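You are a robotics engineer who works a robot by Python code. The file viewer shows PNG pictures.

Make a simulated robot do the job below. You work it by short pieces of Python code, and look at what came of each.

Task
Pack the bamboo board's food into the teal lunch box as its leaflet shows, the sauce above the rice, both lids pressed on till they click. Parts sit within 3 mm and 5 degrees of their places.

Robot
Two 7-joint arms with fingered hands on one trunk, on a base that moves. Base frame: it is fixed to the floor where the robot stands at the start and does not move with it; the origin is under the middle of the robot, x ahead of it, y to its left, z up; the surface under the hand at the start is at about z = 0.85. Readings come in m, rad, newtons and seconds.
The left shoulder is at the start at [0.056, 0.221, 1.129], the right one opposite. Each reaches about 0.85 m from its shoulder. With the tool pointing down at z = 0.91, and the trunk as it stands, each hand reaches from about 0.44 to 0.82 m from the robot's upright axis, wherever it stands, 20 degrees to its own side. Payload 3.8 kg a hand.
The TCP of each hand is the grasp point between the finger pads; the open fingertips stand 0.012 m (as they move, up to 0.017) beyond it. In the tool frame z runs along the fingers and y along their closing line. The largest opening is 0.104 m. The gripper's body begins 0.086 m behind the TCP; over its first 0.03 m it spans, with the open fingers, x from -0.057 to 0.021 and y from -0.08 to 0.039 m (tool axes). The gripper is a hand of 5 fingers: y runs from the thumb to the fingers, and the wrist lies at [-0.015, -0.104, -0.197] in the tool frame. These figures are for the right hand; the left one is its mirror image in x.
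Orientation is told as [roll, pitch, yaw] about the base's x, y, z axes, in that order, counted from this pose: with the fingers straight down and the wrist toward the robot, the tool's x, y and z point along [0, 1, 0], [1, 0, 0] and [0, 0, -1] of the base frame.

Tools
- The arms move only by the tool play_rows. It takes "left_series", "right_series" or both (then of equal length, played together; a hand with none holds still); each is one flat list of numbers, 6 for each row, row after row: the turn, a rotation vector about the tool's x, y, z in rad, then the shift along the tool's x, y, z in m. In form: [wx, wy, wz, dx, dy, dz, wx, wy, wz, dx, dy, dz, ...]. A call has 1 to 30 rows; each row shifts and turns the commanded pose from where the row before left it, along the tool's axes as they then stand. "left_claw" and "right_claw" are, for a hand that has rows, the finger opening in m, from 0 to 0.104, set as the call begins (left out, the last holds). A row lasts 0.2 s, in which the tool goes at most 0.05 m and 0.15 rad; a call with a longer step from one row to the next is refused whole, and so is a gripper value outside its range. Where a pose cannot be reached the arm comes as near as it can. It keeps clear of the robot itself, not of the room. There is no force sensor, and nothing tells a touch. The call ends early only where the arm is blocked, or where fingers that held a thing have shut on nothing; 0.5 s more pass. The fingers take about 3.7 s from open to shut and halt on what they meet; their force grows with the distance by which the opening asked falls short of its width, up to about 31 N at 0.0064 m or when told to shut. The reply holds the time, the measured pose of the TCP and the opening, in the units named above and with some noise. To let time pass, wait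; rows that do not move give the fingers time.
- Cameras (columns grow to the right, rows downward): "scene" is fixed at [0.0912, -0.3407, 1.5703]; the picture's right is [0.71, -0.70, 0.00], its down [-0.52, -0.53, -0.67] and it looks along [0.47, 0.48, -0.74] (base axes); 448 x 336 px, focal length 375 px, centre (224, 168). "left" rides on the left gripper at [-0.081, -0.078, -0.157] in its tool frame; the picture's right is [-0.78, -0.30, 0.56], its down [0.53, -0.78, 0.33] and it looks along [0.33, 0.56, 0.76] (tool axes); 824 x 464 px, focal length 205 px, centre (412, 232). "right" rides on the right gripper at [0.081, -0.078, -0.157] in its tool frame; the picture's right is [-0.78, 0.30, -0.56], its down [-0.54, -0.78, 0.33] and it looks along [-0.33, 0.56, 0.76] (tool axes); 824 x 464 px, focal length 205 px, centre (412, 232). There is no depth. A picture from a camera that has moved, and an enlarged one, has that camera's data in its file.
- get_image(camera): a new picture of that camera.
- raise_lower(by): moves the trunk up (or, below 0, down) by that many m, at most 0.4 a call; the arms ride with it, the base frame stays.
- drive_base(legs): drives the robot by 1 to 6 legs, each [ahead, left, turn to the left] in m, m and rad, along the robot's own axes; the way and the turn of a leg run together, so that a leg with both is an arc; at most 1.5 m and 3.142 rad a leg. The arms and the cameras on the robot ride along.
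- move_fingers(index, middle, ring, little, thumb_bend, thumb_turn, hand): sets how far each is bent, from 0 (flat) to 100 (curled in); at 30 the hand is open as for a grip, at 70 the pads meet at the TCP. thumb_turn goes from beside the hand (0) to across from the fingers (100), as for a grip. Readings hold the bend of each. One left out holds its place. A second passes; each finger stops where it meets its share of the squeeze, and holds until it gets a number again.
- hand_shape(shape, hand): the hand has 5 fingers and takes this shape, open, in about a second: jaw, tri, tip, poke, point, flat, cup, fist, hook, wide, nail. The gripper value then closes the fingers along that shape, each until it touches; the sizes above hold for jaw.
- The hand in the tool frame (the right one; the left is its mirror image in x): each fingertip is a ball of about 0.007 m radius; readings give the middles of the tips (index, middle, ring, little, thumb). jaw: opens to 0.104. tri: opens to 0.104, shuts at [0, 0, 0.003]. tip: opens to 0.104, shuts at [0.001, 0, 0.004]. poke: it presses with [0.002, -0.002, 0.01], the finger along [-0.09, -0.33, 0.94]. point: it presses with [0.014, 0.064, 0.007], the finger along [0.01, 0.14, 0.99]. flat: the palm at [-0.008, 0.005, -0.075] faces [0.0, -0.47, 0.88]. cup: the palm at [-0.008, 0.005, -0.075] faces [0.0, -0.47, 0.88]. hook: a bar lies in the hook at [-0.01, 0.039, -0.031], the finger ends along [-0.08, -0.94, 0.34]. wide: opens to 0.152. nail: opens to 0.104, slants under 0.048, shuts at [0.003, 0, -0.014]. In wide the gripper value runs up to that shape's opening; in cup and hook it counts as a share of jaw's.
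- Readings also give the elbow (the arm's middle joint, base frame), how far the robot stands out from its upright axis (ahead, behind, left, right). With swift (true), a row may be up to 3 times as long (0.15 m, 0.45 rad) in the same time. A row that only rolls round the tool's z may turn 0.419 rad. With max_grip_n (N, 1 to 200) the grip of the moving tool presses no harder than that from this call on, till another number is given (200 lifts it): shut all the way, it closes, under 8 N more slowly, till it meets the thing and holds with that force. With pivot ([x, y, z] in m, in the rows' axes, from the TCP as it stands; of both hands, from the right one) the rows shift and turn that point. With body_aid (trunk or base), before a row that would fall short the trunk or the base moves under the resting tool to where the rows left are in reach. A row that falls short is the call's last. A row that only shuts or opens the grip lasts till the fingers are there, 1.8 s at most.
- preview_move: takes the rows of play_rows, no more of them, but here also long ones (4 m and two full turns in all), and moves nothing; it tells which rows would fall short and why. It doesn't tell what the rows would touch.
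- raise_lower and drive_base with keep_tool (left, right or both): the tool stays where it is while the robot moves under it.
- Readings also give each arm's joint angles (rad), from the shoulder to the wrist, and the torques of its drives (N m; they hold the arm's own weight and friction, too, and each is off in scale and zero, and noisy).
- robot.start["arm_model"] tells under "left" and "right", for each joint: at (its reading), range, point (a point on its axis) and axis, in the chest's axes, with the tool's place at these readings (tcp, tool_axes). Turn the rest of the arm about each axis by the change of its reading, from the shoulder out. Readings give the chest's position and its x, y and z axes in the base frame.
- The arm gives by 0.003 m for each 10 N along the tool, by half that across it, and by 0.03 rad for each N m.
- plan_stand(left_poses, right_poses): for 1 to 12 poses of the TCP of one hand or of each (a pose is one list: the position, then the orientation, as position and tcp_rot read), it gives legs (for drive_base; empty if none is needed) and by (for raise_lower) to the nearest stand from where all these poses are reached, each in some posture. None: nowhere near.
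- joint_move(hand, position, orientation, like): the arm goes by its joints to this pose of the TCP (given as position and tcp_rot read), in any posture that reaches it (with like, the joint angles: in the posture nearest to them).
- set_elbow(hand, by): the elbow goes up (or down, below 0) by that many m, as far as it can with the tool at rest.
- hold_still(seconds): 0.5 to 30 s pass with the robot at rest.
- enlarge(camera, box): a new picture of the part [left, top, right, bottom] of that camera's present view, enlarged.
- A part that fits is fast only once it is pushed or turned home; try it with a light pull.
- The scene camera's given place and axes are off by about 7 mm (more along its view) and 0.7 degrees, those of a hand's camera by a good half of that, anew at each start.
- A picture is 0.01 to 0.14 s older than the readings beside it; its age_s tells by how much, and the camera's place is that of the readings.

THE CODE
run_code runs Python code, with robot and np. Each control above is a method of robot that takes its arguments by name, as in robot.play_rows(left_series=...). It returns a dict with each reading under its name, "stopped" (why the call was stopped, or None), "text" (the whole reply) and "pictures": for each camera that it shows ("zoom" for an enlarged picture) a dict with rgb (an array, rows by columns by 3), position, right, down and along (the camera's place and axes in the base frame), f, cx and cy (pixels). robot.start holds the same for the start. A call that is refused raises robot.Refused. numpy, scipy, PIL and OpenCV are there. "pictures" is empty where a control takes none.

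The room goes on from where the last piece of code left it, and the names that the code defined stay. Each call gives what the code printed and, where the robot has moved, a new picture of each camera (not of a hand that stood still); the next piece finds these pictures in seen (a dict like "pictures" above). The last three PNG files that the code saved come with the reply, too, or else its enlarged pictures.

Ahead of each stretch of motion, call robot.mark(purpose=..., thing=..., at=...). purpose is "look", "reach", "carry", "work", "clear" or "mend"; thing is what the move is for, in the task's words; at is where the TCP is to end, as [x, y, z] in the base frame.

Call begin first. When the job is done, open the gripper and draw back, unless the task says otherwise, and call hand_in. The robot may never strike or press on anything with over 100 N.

Request:
begin()

```text
The code runs in /workdir/runs/start0.
clock: 0.0
left_position: [0.5605, 0.2566, 1.1527]
left_tcp_rot: [0.002, -0.001, 0.001]
left_gripper_width: 0.1038
left_shape: jaw
left_bend: [30.0, 30.0, 30.0, 30.0, 30.0, 97.0]
left_fingertips: [[-0.0054, 0.0578, 0.0028], [0.0108, 0.0586, 0.0038], [0.0279, 0.0602, 0.0005], [0.0433, 0.0566, -0.019], [-0.0002, -0.0596, 0.0022]]
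left_joint angles: [1.457, 0.668, -0.466, 1.681, 0.881, -1.967, 0.469]
left_joint torques: [14.38, 1.58, 6.4, 2.99, -0.35, 0.5, 0.13]
left_elbow: [0.2937, 0.3906, 1.0912]
right_position: [0.57, -0.2042, 1.1259]
right_tcp_rot: [0.0, 0.002, 0.0]
right_gripper_width: 0.1035
right_shape: jaw
right_bend: [30.0, 30.0, 30.0, 30.0, 30.0, 97.0]
right_fingertips: [[0.0063, 0.0578, 0.0027], [-0.0112, 0.0583, 0.004], [-0.0277, 0.0589, -0.0009], [-0.0431, 0.0569, -0.019], [0.0, -0.0592, 0.0023]]
right_joint angles: [1.618, 0.759, -0.836, 1.703, -2.079, 1.772, -2.45]
right_joint torques: [13.83, -0.18, 7.23, 0.15, -0.49, -0.62, 0.03]
right_elbow: [0.2838, -0.4084, 1.1237]
trunk travel left (down, up): [-0.209, 0.248]
robot x, y, heading: [0.0005, 0.0021, 0.002]
stands out: [0.647, 0.321, 0.47, 0.486]
chest position: [0.0171, -0.0006, 1.1357]
chest axes: [[0.9869, 0.0, -0.1611], [0.0, 1.0, 0.0], [0.1611, 0.0, 0.9869]]
at 0 s; pictures: scene, right, left
```

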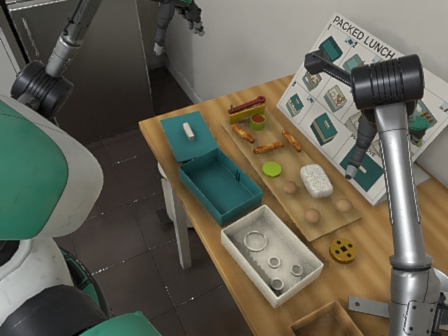

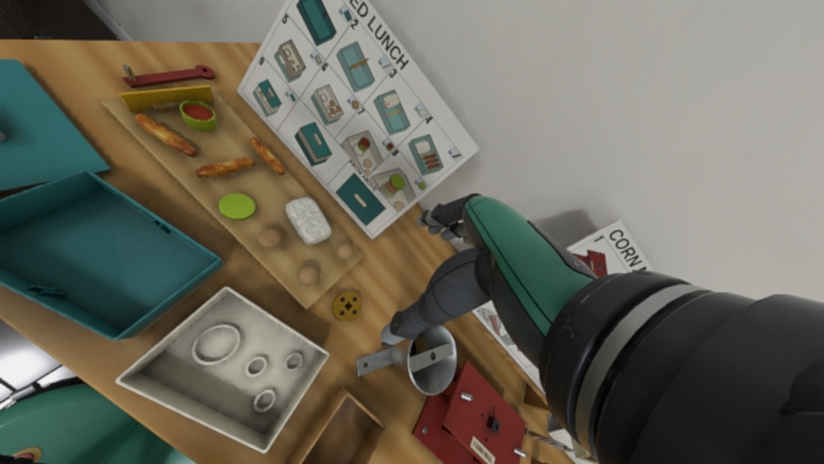

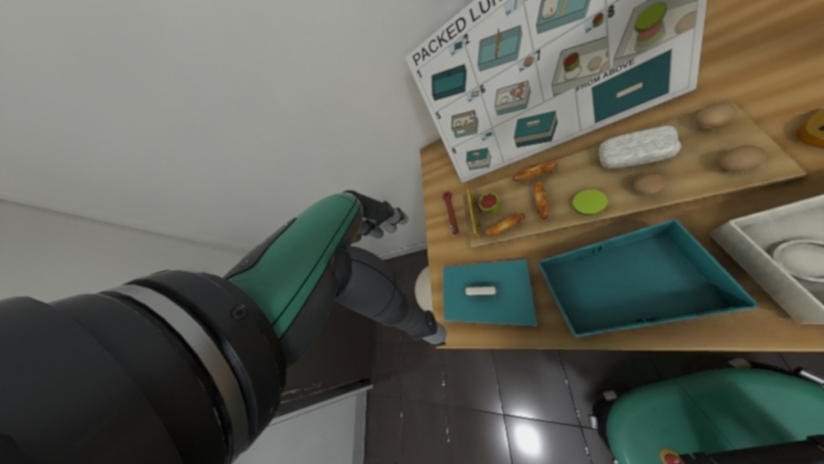

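```python
from PIL import Image
import cv2
print(robot.start.keys())
print(robot.start['arm_model'])
def save(p,name):
    Image.fromarray(p['rgb']).save(name)
r=robot.enlarge(camera='right',box=[230,0,490,240]); print(r['text']); z1=r['pictures']['zoom']; save(z1,'a.png')
r=robot.enlarge(camera='left',box=[400,0,720,190]); z2=r['pictures']['zoom']; save(z2,'b.png')
r=robot.enlarge(camera='scene',box=[270,0,448,210]); z3=r['pictures']['zoom']; save(z3,'c.png')
print({k:v for k,v in z1.items() if k!='rgb'}, z1['rgb'].shape)
```

```text
dict_keys(['stopped', 'text', 'clock', 'left_position', 'left_tcp_rot', 'left_gripper_width', 'left_shape', 'left_bend', 'left_fingertips', 'left_joint angles', 'left_joint torques', 'left_elbow', 'right_position', 'right_tcp_rot', 'right_gripper_width', 'right_shape', 'right_bend', 'right_fingertips', 'right_joint angles', 'right_joint torques', 'right_elbow', 'trunk travel left (down, up)', 'robot x, y, heading', 'stands out', 'chest position', 'chest axes', 'pictures', 'arm_model'])
{'left': {'at': [1.45735, 0.66776, -0.4653, 1.68023, 0.88191, -1.96716, 0.47019], 'range': [[-1.15192, 2.96706], [-0.40143, 2.56563], [-2.56563, 2.56563], [0.03491, 2.51327], [-2.86234, 2.86234], [-2.00713, 2.00713], [-3.00197, 3.00197]], 'point': [[0.0396, 0.1521, 0.0002], [0.0396, 0.2211, 0.0002], [0.108, 0.2753, -0.0075], [0.2786, 0.3915, -0.0003], [0.3331, 0.3647, 0.0902], [0.3977, 0.2715, 0.2823], [0.4374, 0.2715, 0.2443]], 'axis': [[0.0, -1.0, 0.0], [0.1128, 0.0, 0.9936], [-0.7802, -0.6193, 0.0886], [0.4992, -0.7017, -0.5083], [-0.2895, 0.4179, -0.8611], [-0.3131, -0.8915, -0.3274], [-0.7226, -0.0001, 0.6912]], 'slides': [False, False, False, False, False, False, False], 'tcp': [0.5326, 0.2565, 0.1044], 'tool_axes': [[-0.0001, 1.0, -0.0001], [0.9869, 0.0001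, 0.1611], [0.1611, 0.0, -0.9869]]}, 'right': {'at': [1.61792, 0.75957, -0.83619, 1.70292, -2.07939, 1.77099, -2.45131], 'range': [[-1.15192, 2.96706], [-0.40143, 2.56563], [-2.56563, 2.56563], [0.03491, 2.51327], [-2.86234, 2.86234], [-2.00713, 2.00713], [-3.00197, 3.00197]], 'point': [[0.0396, -0.1521, 0.0002], [0.0396, -0.2211, 0.0002], [0.1031, -0.2814, 0.0032], [0.2653, -0.4063, 0.0308], [0.3282, -0.3589, 0.1062], [0.4127, -0.2196, 0.2586], [0.4524, -0.2196, 0.2205]], 'axis': [[0.0, -1.0, 0.0], [0.0474, 0.0, -0.9989], [0.7243, -0.6886, 0.0344], [-0.4962, -0.4861, 0.7194], [0.379, 0.6242, 0.6832], [-0.4406, 0.7709, -0.4599], [0.7221, 0.0001, -0.6918]], 'slides': [False, False, False, False, False, False, False], 'tcp': [0.5474, -0.2046, 0.0806], 'tool_axes': [[-0.0002, 1.0, -0.0001], [0.9871, 0.0002, 0.1604], [0.1604, 0.0, -0.9871]]}}
1.93 times; it has an f, cx and cy of its own
{'position': array([ 0.4917, -0.1249,  1.2834]), 'right': array([ 0.2972, -0.7756,  0.5569]), 'down': array([-0.7766, -0.5357, -0.3316]), 'along': array([ 0.5556, -0.3339, -0.7615]), 'f': 396.6, 'cx': 512.5, 'cy': 448.5, 'age_s': 0.047} (464, 824, 3)
at 0 s; pictures: a.png, b.png, c.png
```

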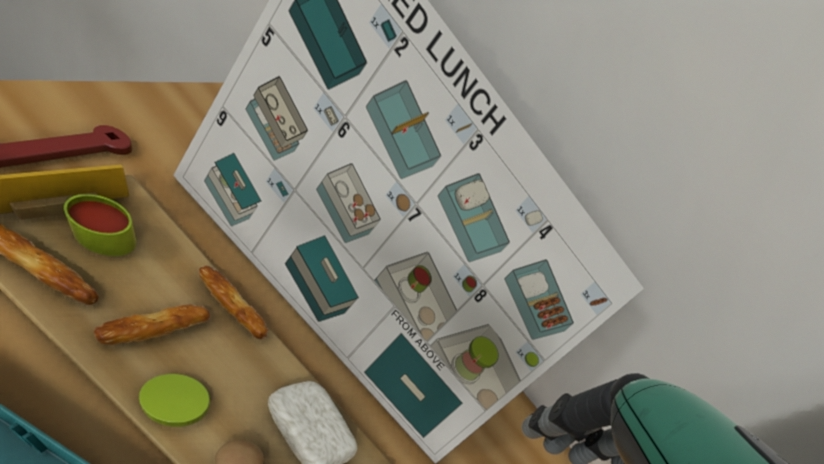

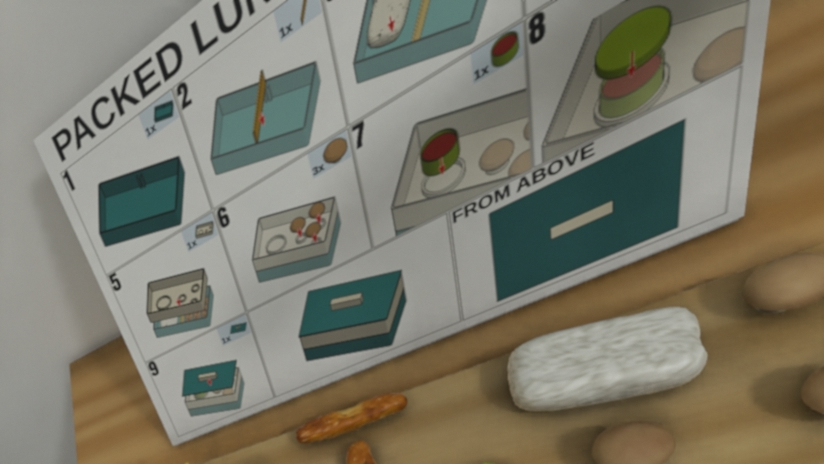

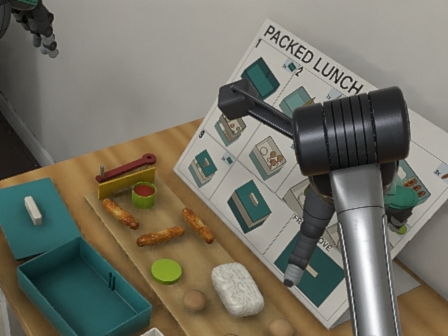

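```python
def ray(p,u,v):
    d=np.array(p['along'])+np.array(p['right'])*(u-p['cx'])/p['f']+np.array(p['down'])*(v-p['cy'])/p['f']
    return np.array(p['position']),d/np.linalg.norm(d)
def onz(p,u,v,z):
    o,d=ray(p,u,v); return o+d*(z-o[2])/d[2]
def proj(p,X):
    X=np.asarray(X,float)-p['position']
    w=X@p['along']
    return np.stack([p['cx']+p['f']*(X@p['right'])/w, p['cy']+p['f']*(X@p['down'])/w],-1)
def tri(obs):
    A=np.zeros((3,3));b=np.zeros(3);rs=[]
    for p,u,v in obs:
        o,d=ray(p,u,v);M=np.eye(3)-np.outer(d,d);A+=M;b+=M@o;rs.append((o,M))
    X=np.linalg.solve(A,b)
    return X,[round(float(np.linalg.norm(M@(X-o))),4) for o,M in rs]
def zoom(cam,box):
    return robot.enlarge(camera=cam,box=[int(b) for b in box])['pictures']['zoom']
def mosaic(cam,S=5,box=None):
    base=robot.get_image(camera=cam)['pictures'][cam]
    H,W=base['rgb'].shape[:2]
    if box is None: box=[0,0,W,H]
    out=cv2.resize(base['rgb'],(W*S,H*S),interpolation=cv2.INTER_CUBIC)
    P=dict(base);P['f']=base['f']*S;P['cx']=base['cx']*S;P['cy']=base['cy']*S
    w=W//S;h=H//S
    xs=np.unique(np.linspace(box[0],max(box[0],box[2]-w),int(np.ceil((box[2]-box[0])/(w-4)))).astype(int))
    ys=np.unique(np.linspace(box[1],max(box[1],box[3]-h),int(np.ceil((box[3]-box[1])/(h-4)))).astype(int))
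    for x in xs:
        for y in ys:
            z=zoom(cam,[x,y,min(W,x+w),min(H,y+h)])
            k=P['f']/z['f']
            M=np.array([[k,0,P['cx']-k*z['cx']+0.5*k-0.5],[0,k,P['cy']-k*z['cy']+0.5*k-0.5]])
            im=cv2.warpAffine(z['rgb'],M,(W*S,H*S),flags=cv2.INTER_LINEAR)
            m=cv2.warpAffine(np.full(z['rgb'].shape[:2],255,np.uint8),M,(W*S,H*S),flags=cv2.INTER_LINEAR)
            out[m==255]=im[m==255]
    P['rgb']=out
    return P
import time
t=time.time()
R0=mosaic('right',6,[0,0,500,464]);L0=mosaic('left',6,[400,0,824,360]);S0=mosaic('scene',6,[130,0,448,336])
print(time.time()-t)
def crop(P,box,name,sc=1):
    im=P['rgb'][box[1]:box[3],box[0]:box[2]]
    if sc!=1: im=cv2.resize(im,None,fx=sc,fy=sc,interpolation=cv2.INTER_CUBIC if sc>1 else cv2.INTER_AREA)
    Image.fromarray(im).save(name)
for P in (R0,L0,S0): print({k:v for k,v in P.items() if k!='rgb'})
bl=tri([(R0,237*6,91*6),(L0,462*6,182*6),(S0,277*6,106*6)]);print(bl)
br=tri([(R0,372*6,239*6),(L0,696*6,89*6),(S0,374*6,205*6)]);print(br)
tl=tri([(L0,406*6,56*6),(S0,336*6,12*6)]);print(tl)
def rect(P,O,ex,ey,w,h,res):
    us,vs=np.meshgrid(np.arange(int(w/res)),np.arange(int(h/res)))
    X=np.asarray(O)+us[...,None]*res*np.asarray(ex)+vs[...,None]*res*np.asarray(ey)
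    uv=(proj(P,X)-0.5).astype(np.float32)
    return cv2.remap(P['rgb'],uv[...,0],uv[...,1],cv2.INTER_LINEAR)
ex=br[0]-bl[0];w=np.linalg.norm(ex);ex/=w
ey=bl[0]-tl[0];h=np.linalg.norm(ey);ey/=h
Image.fromarray(rect(R0,tl[0],ex,ey,w,h,0.00022)).save('a.png')
Image.fromarray(rect(L0,tl[0],ex,ey,w,h,0.00022)).save('b.png')
```

```text
48.64319634437561
{'position': array([ 0.4917, -0.1249,  1.2834]), 'right': array([ 0.2972, -0.7756,  0.5569]), 'down': array([-0.7766, -0.5357, -0.3316]), 'along': array([ 0.5556, -0.3339, -0.7615]), 'f': 1230.6, 'cx': 2472.0, 'cy': 1392.0, 'age_s': 0.047}
{'position': array([0.4822, 0.1742, 1.3086]), 'right': array([-0.2968, -0.7765, -0.5559]), 'down': array([-0.7767,  0.535 , -0.3325]), 'along': array([ 0.5556,  0.333 , -0.7619]), 'f': 1230.6, 'cx': 2472.0, 'cy': 1392.0, 'age_s': 0.021}
{'position': array([ 0.0912, -0.3407,  1.5703]), 'right': array([ 0.7099, -0.7043,  0.    ]), 'down': array([-0.5217, -0.5258, -0.6718]), 'along': array([ 0.4732,  0.4769, -0.7407]), 'f': 2250.6000000000004, 'cx': 1344.0, 'cy': 1008.0, 'age_s': 0.099}
(array([0.85240634, 0.18300936, 0.84988642]), [0.0074, 0.0061, 0.0098])
(array([ 0.72025233, -0.21715842,  0.85428134]), [0.0054, 0.0023, 0.0045])
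(array([0.97096334, 0.13256686, 1.12318009]), [0.0025, 0.0025])
at 0 s; pictures: a.png, b.png
```

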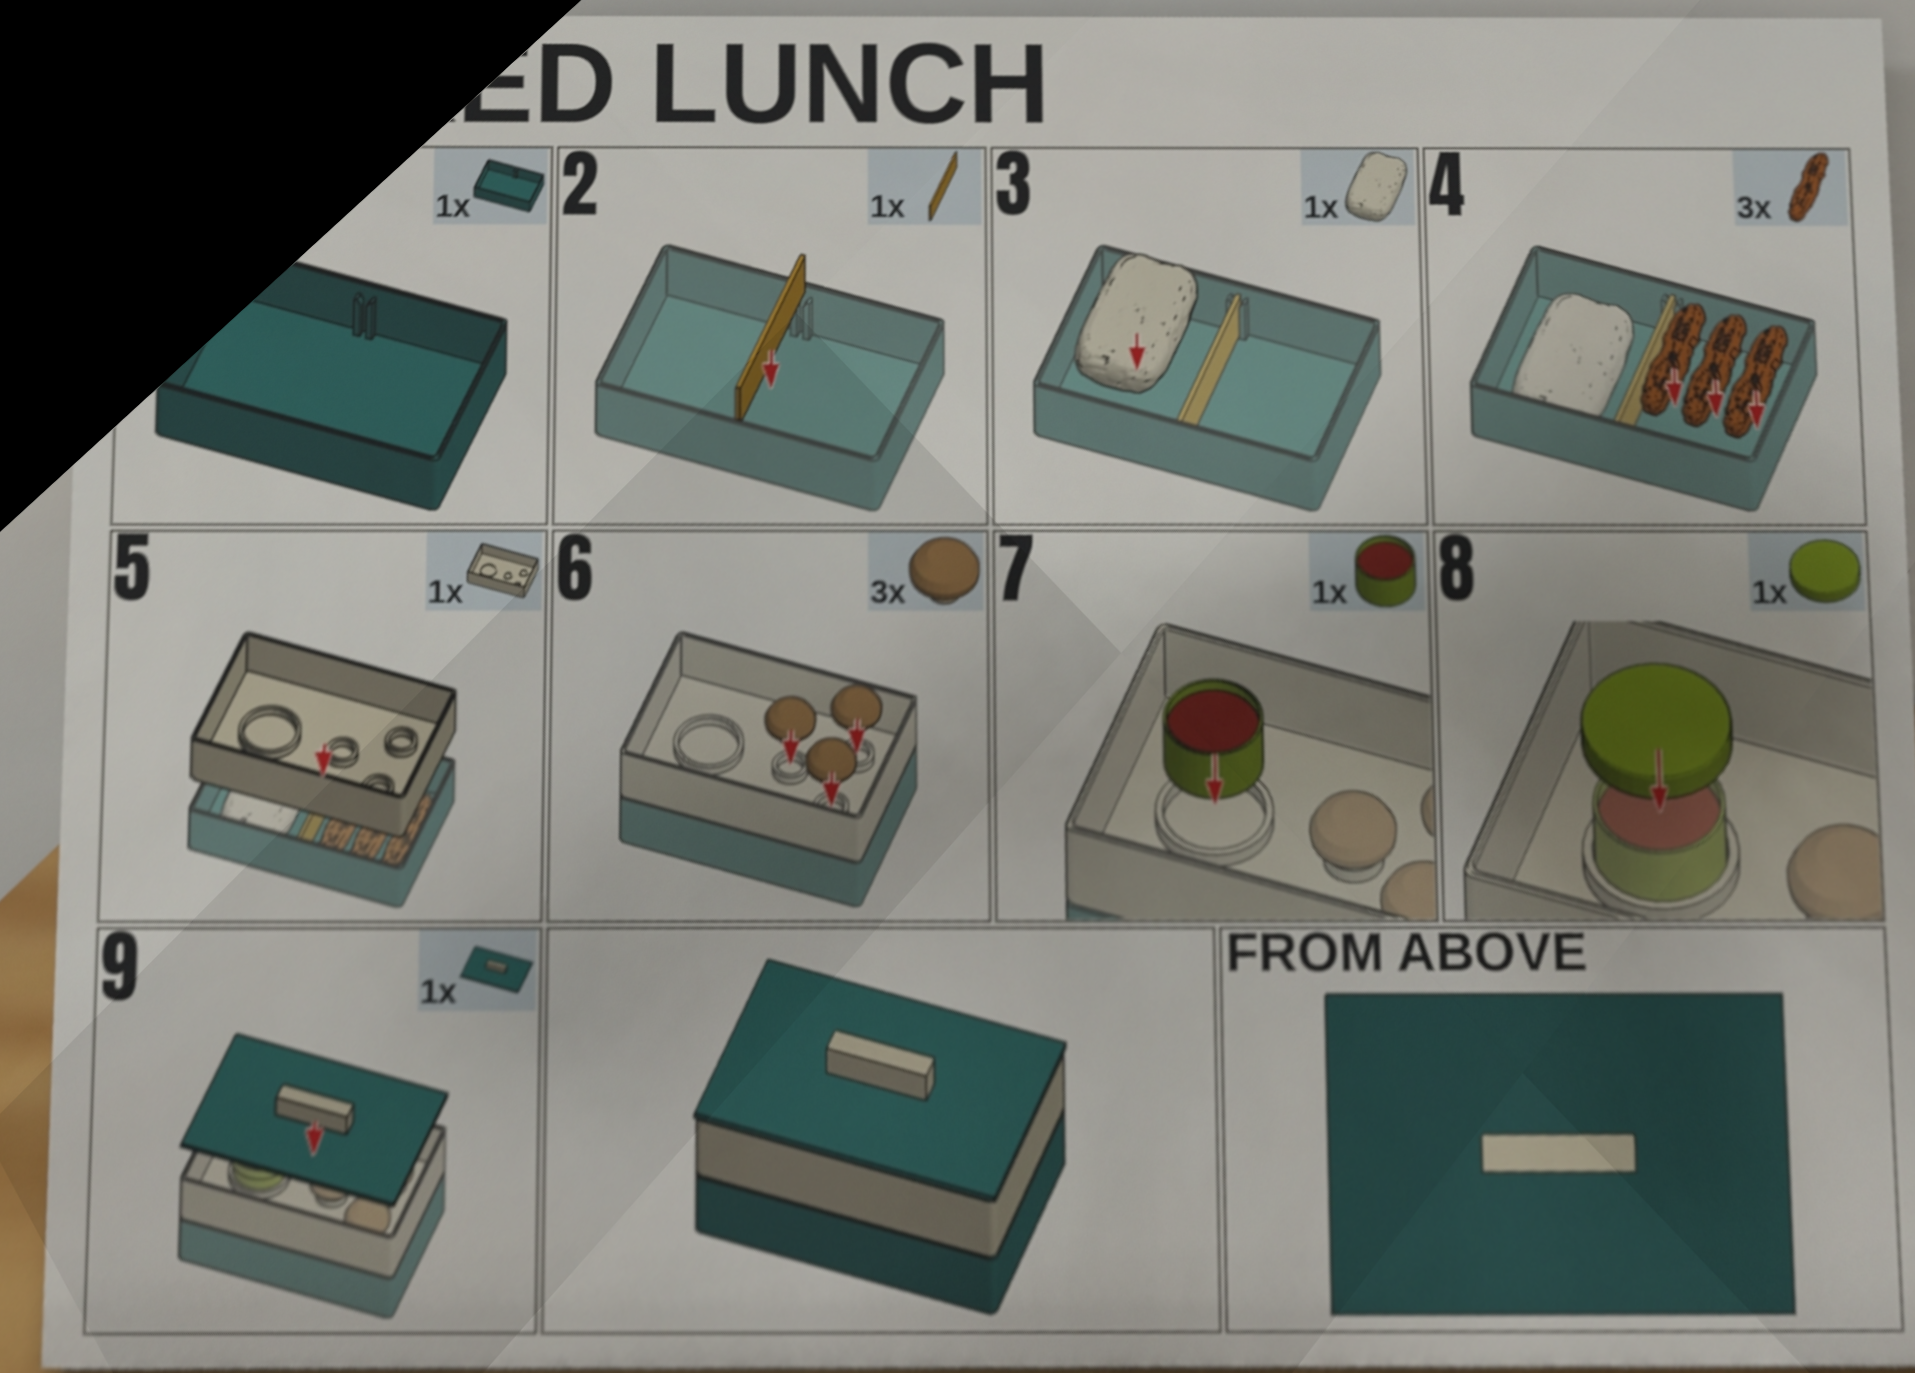

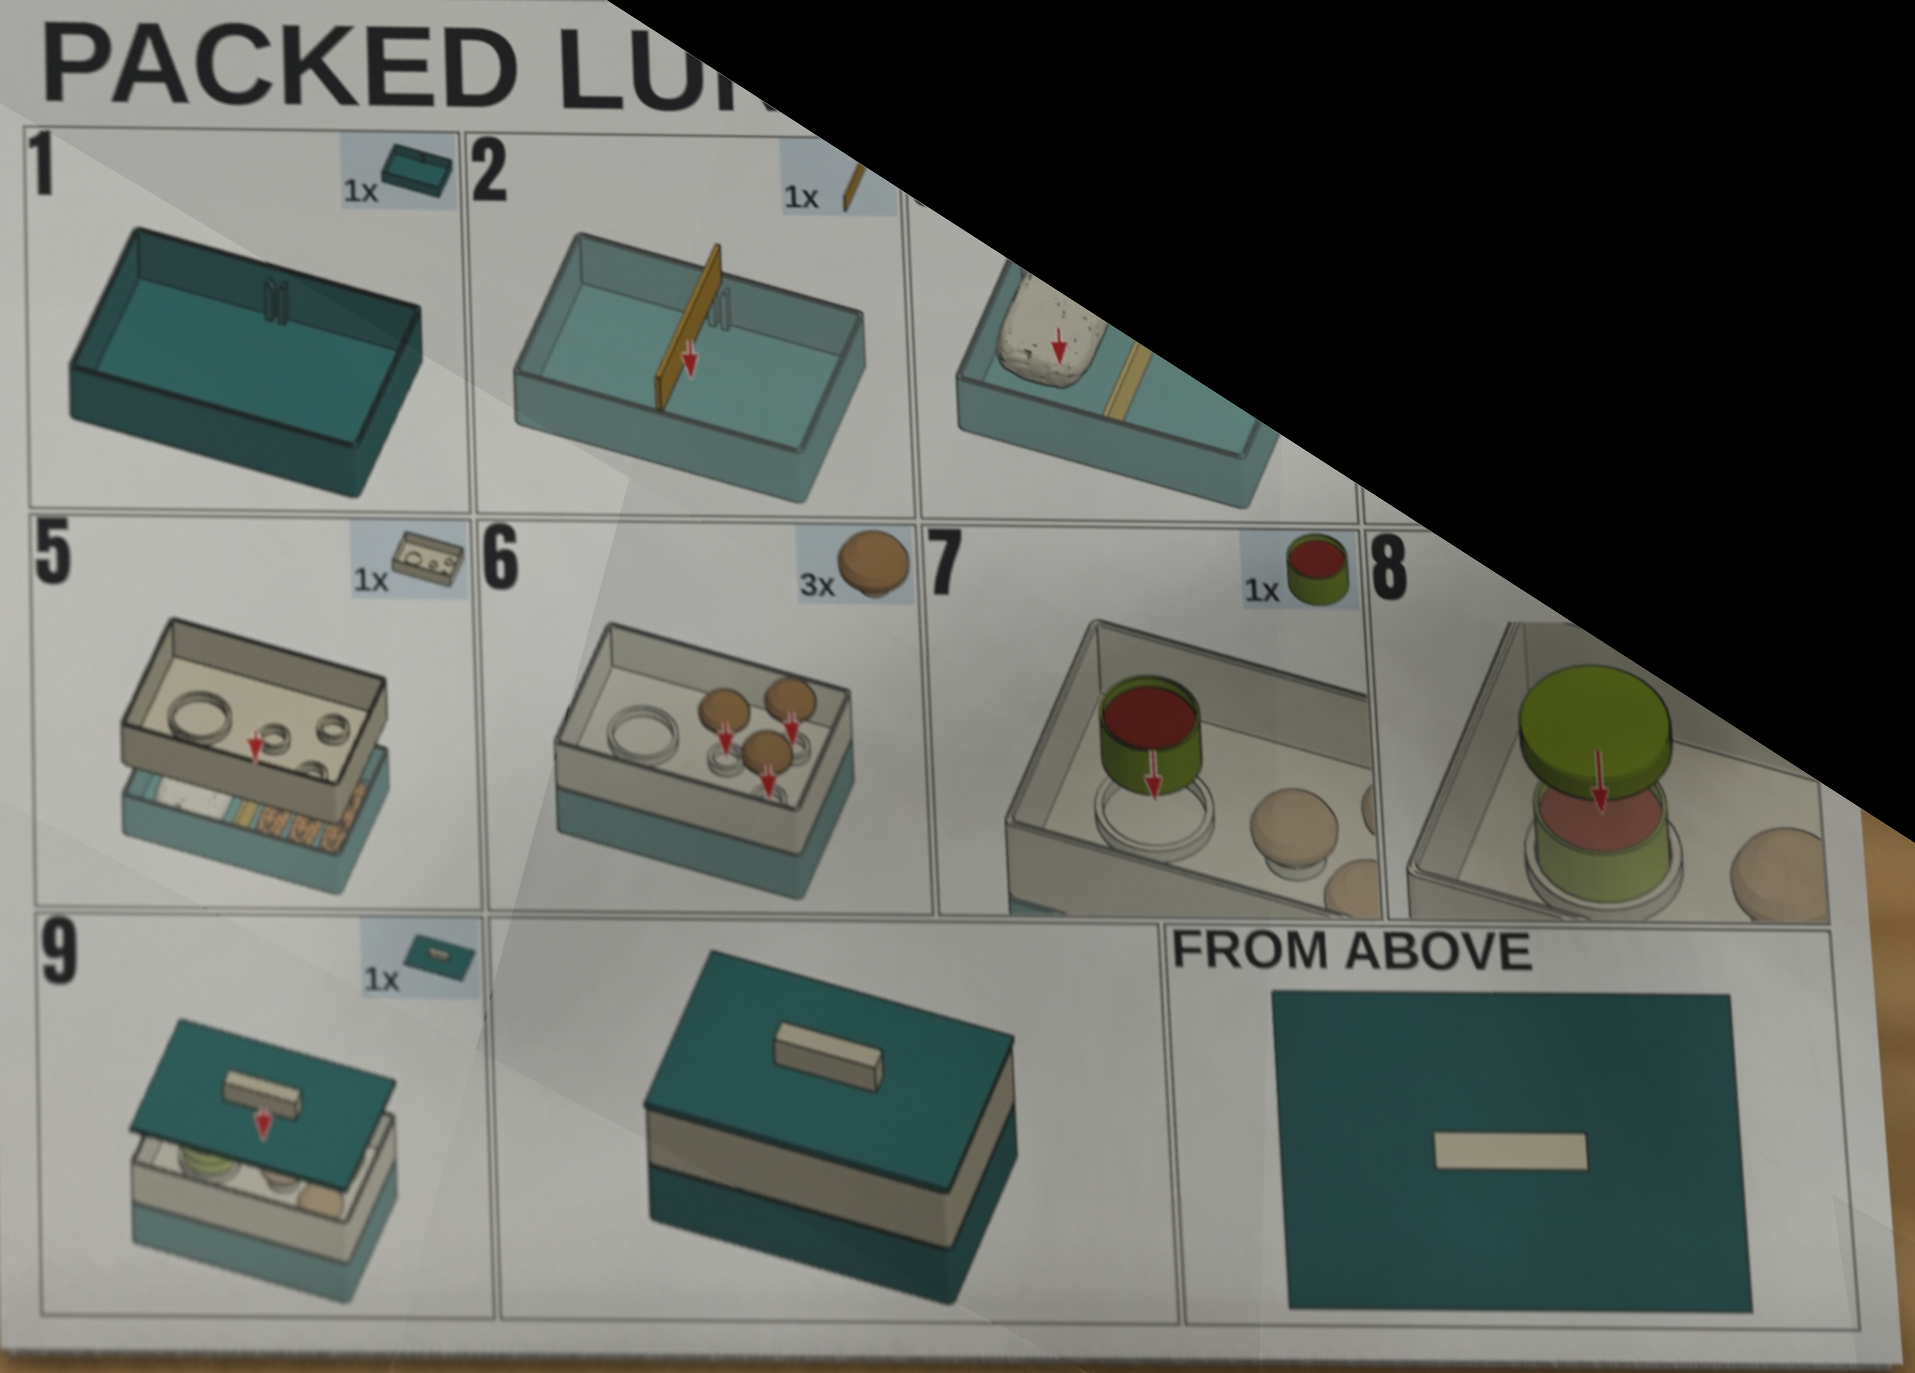

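```python
import pickle
pickle.dump((R0,L0,S0),open('m0.pkl','wb'))
crop(R0,[500,300,2300,1950],'a.png')
crop(L0,[2550,500,4944,1600],'b.png',0.8)
crop(S0,[800,500,2300,2000],'c.png')
```

```text
at 0 s; pictures: a.png, b.png, c.png
```

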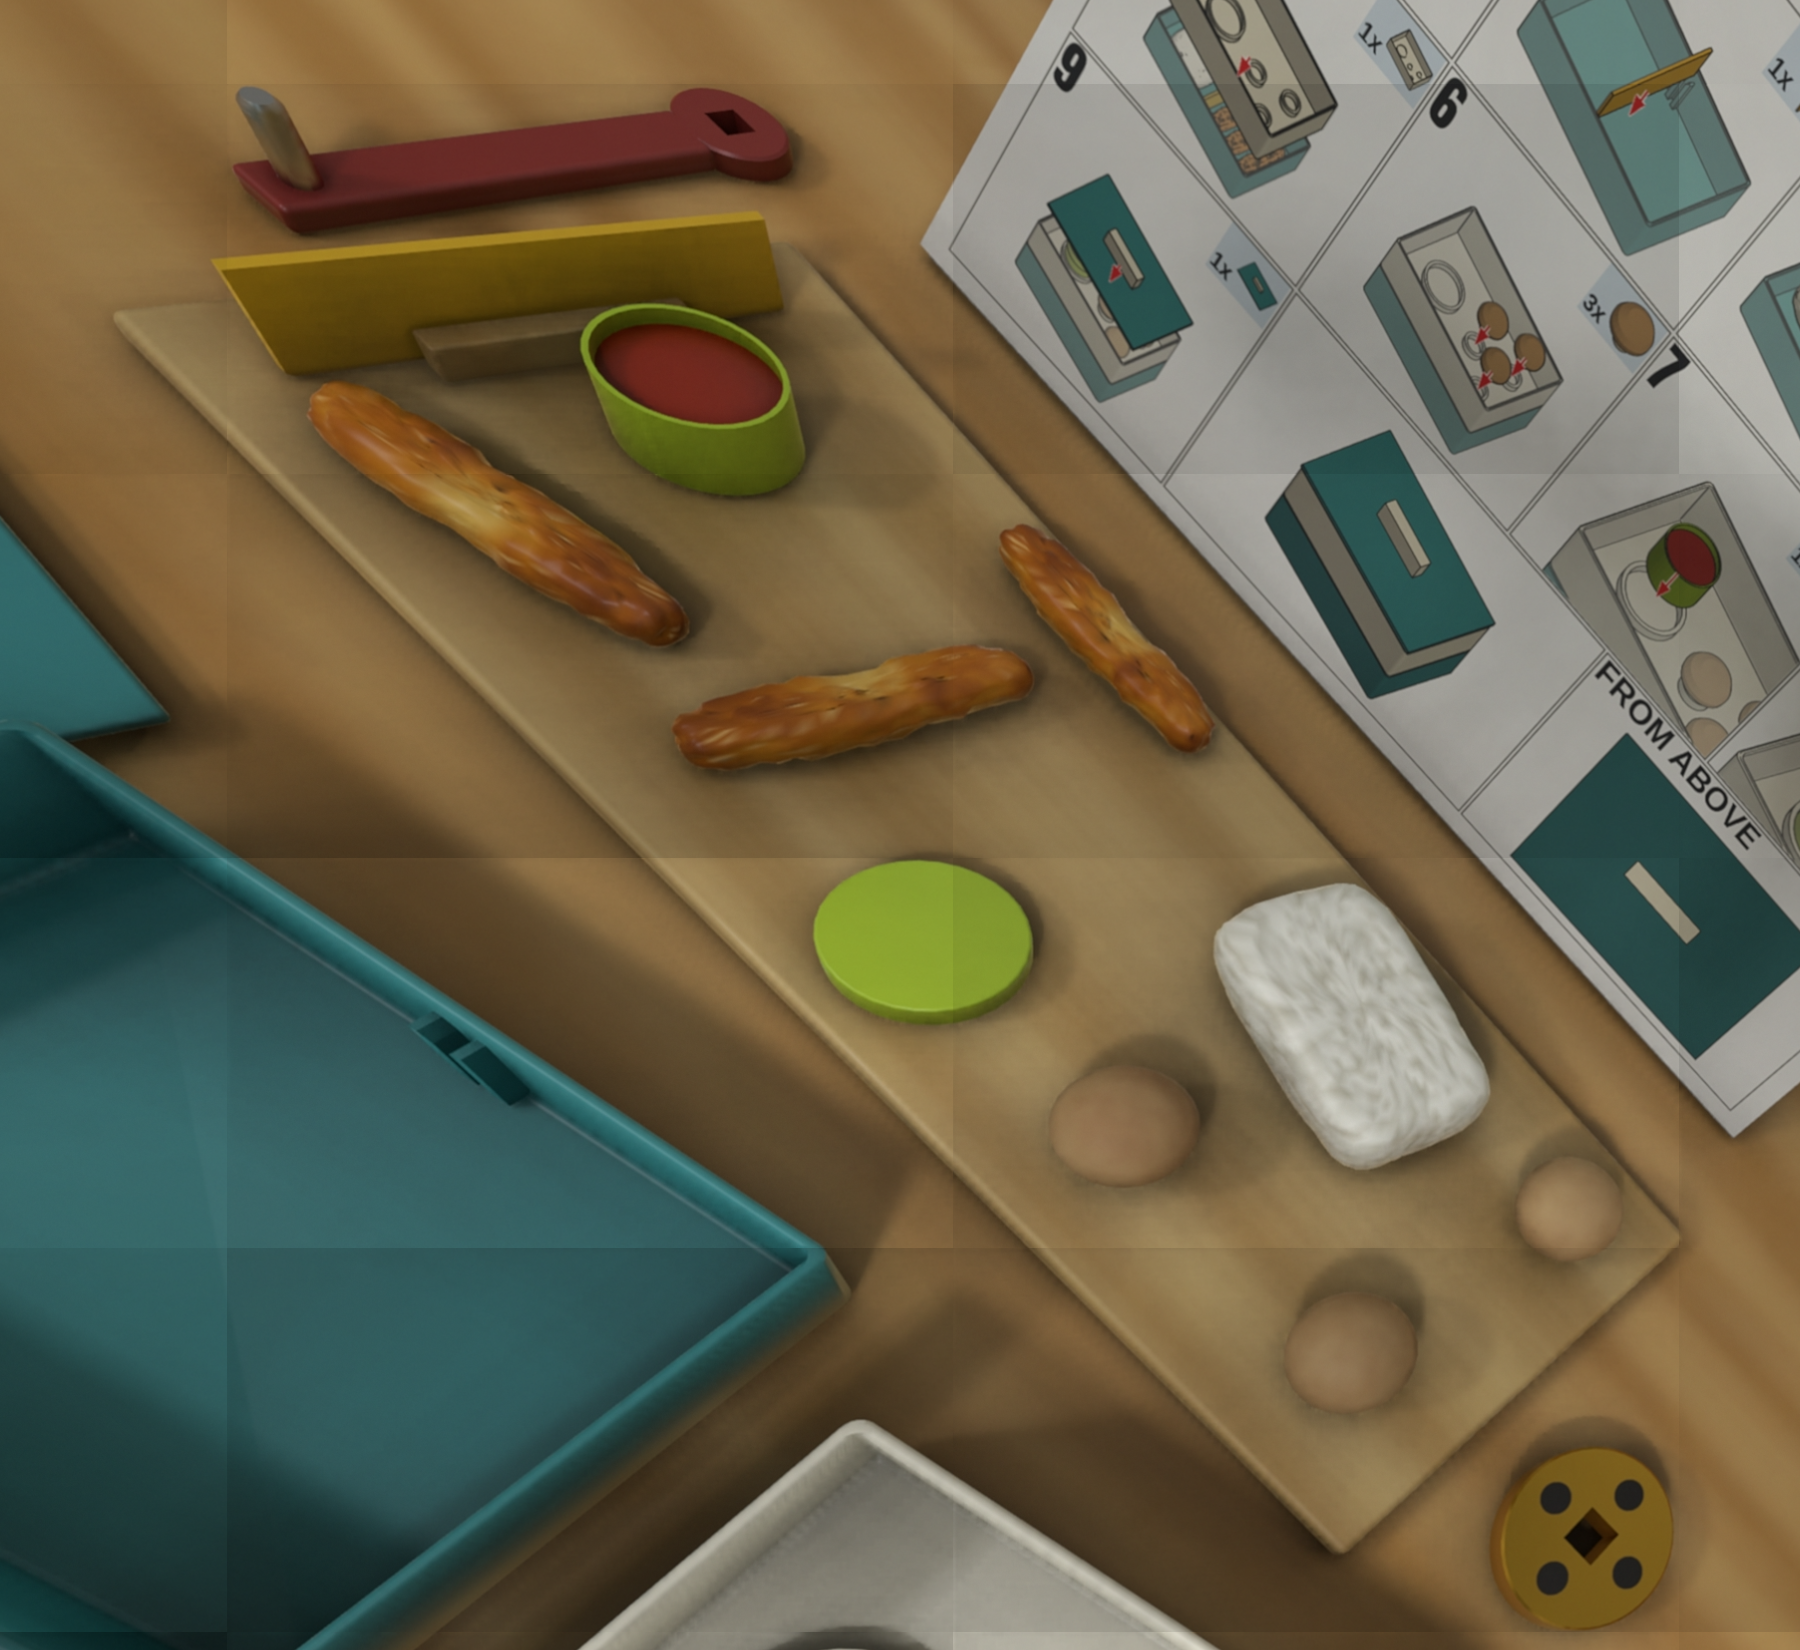

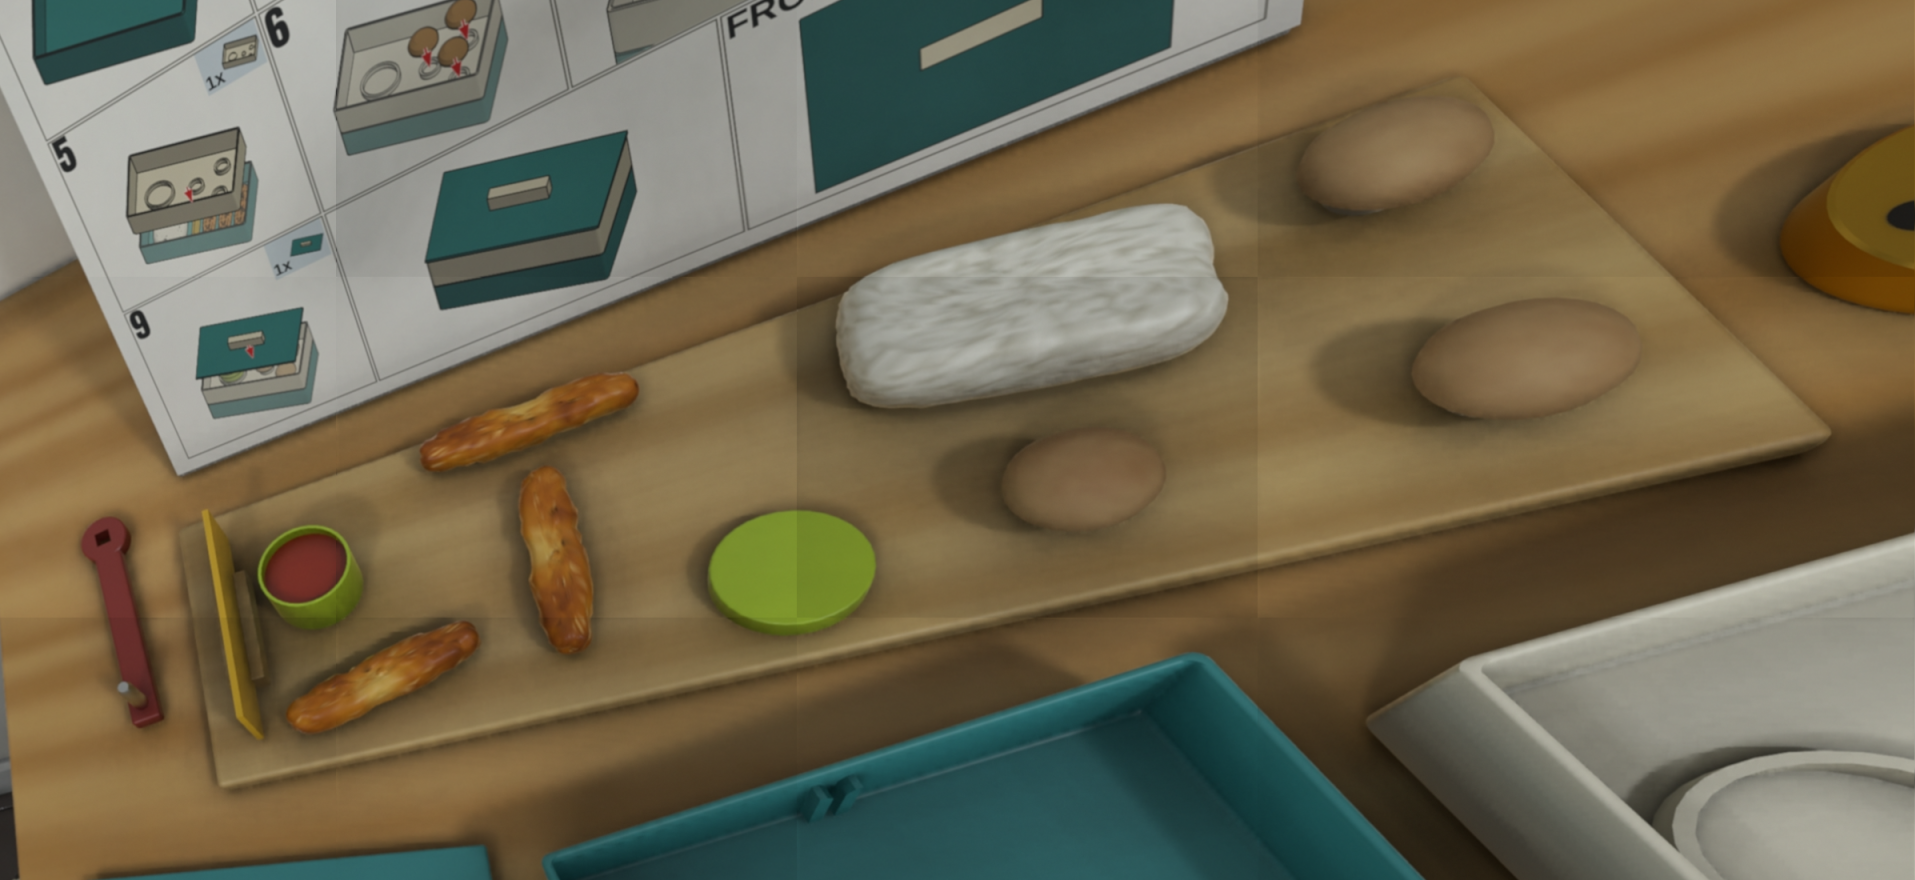

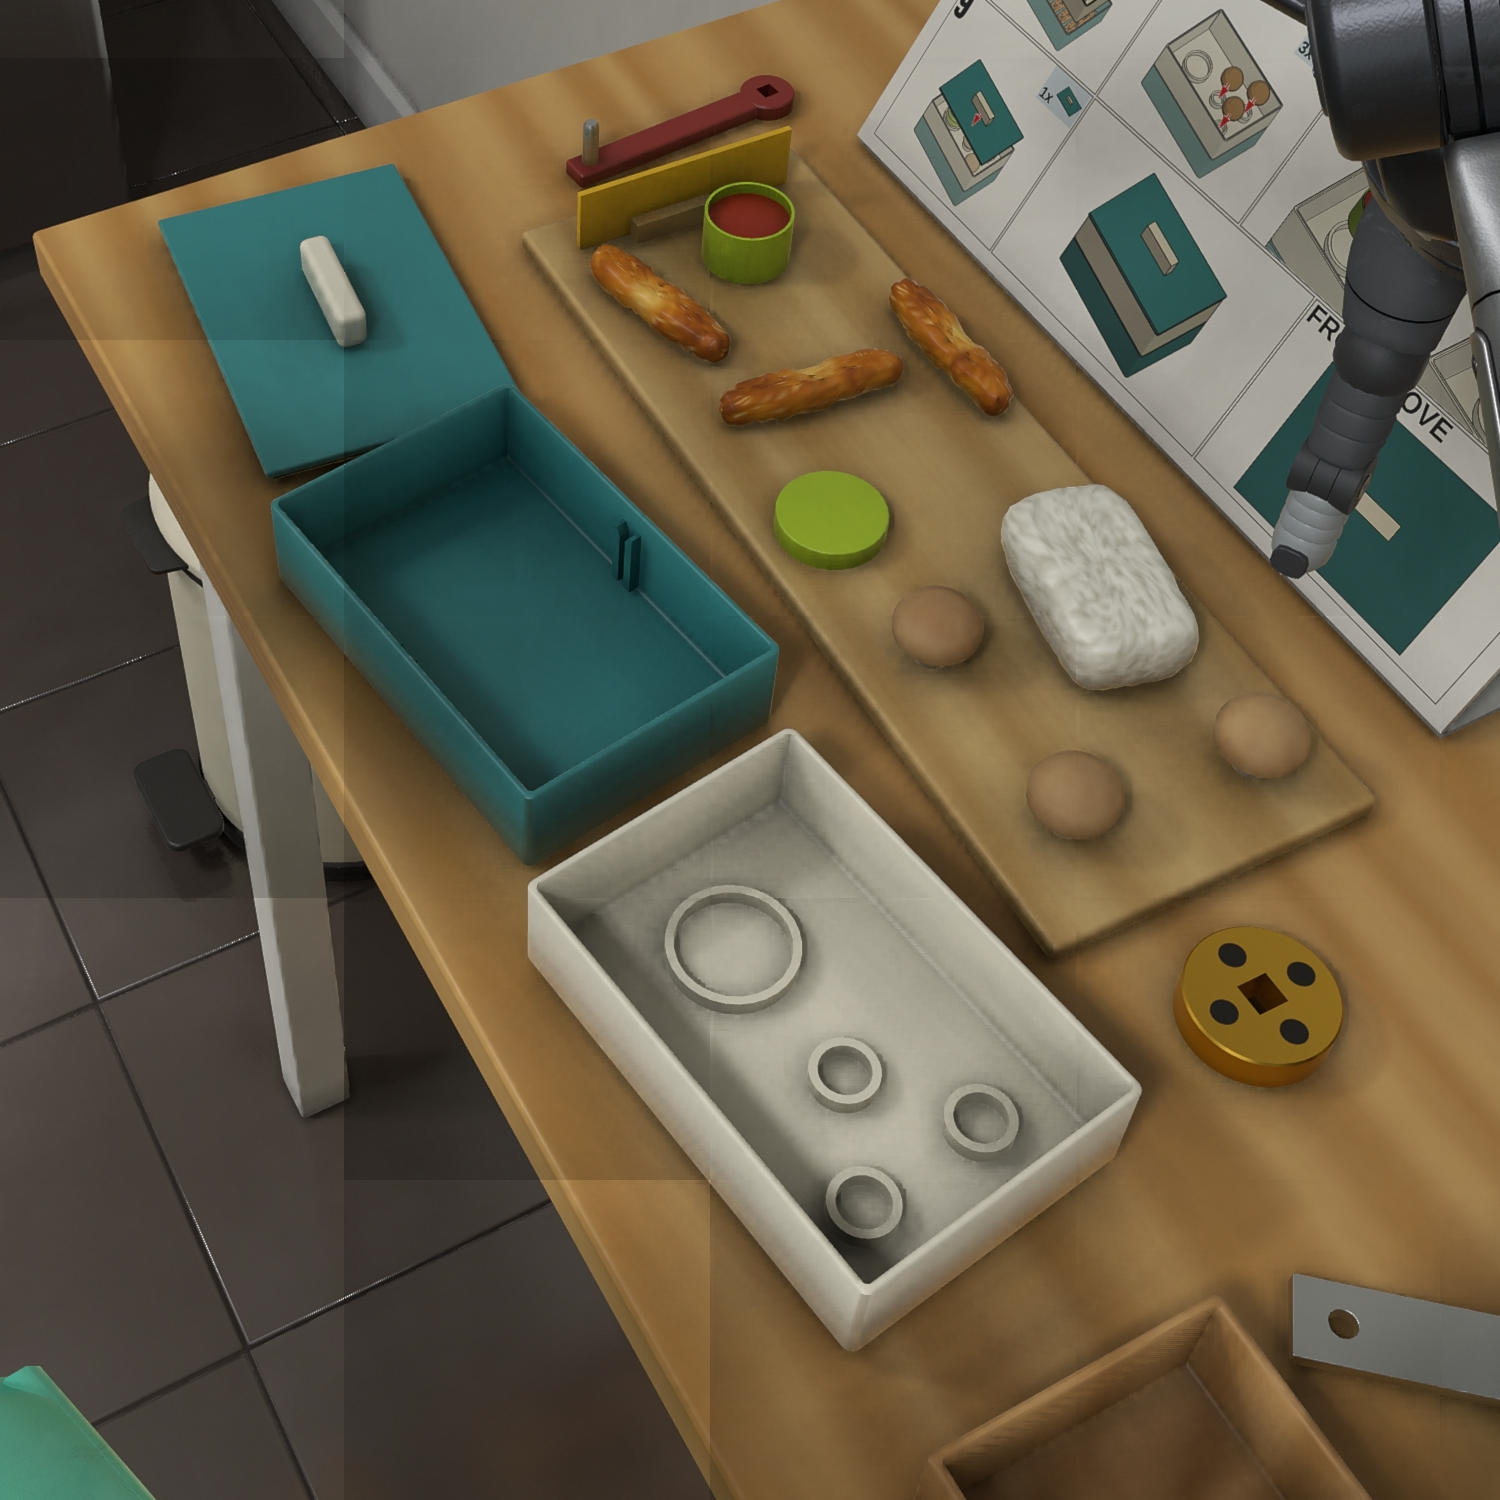

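```python
crop(R0,[0,300,1400,2100],'a.png')
crop(R0,[650,1650,2400,2784],'b.png')
crop(L0,[2550,1050,4600,2150],'c.png')
```

```text
at 0 s; pictures: a.png, b.png
```

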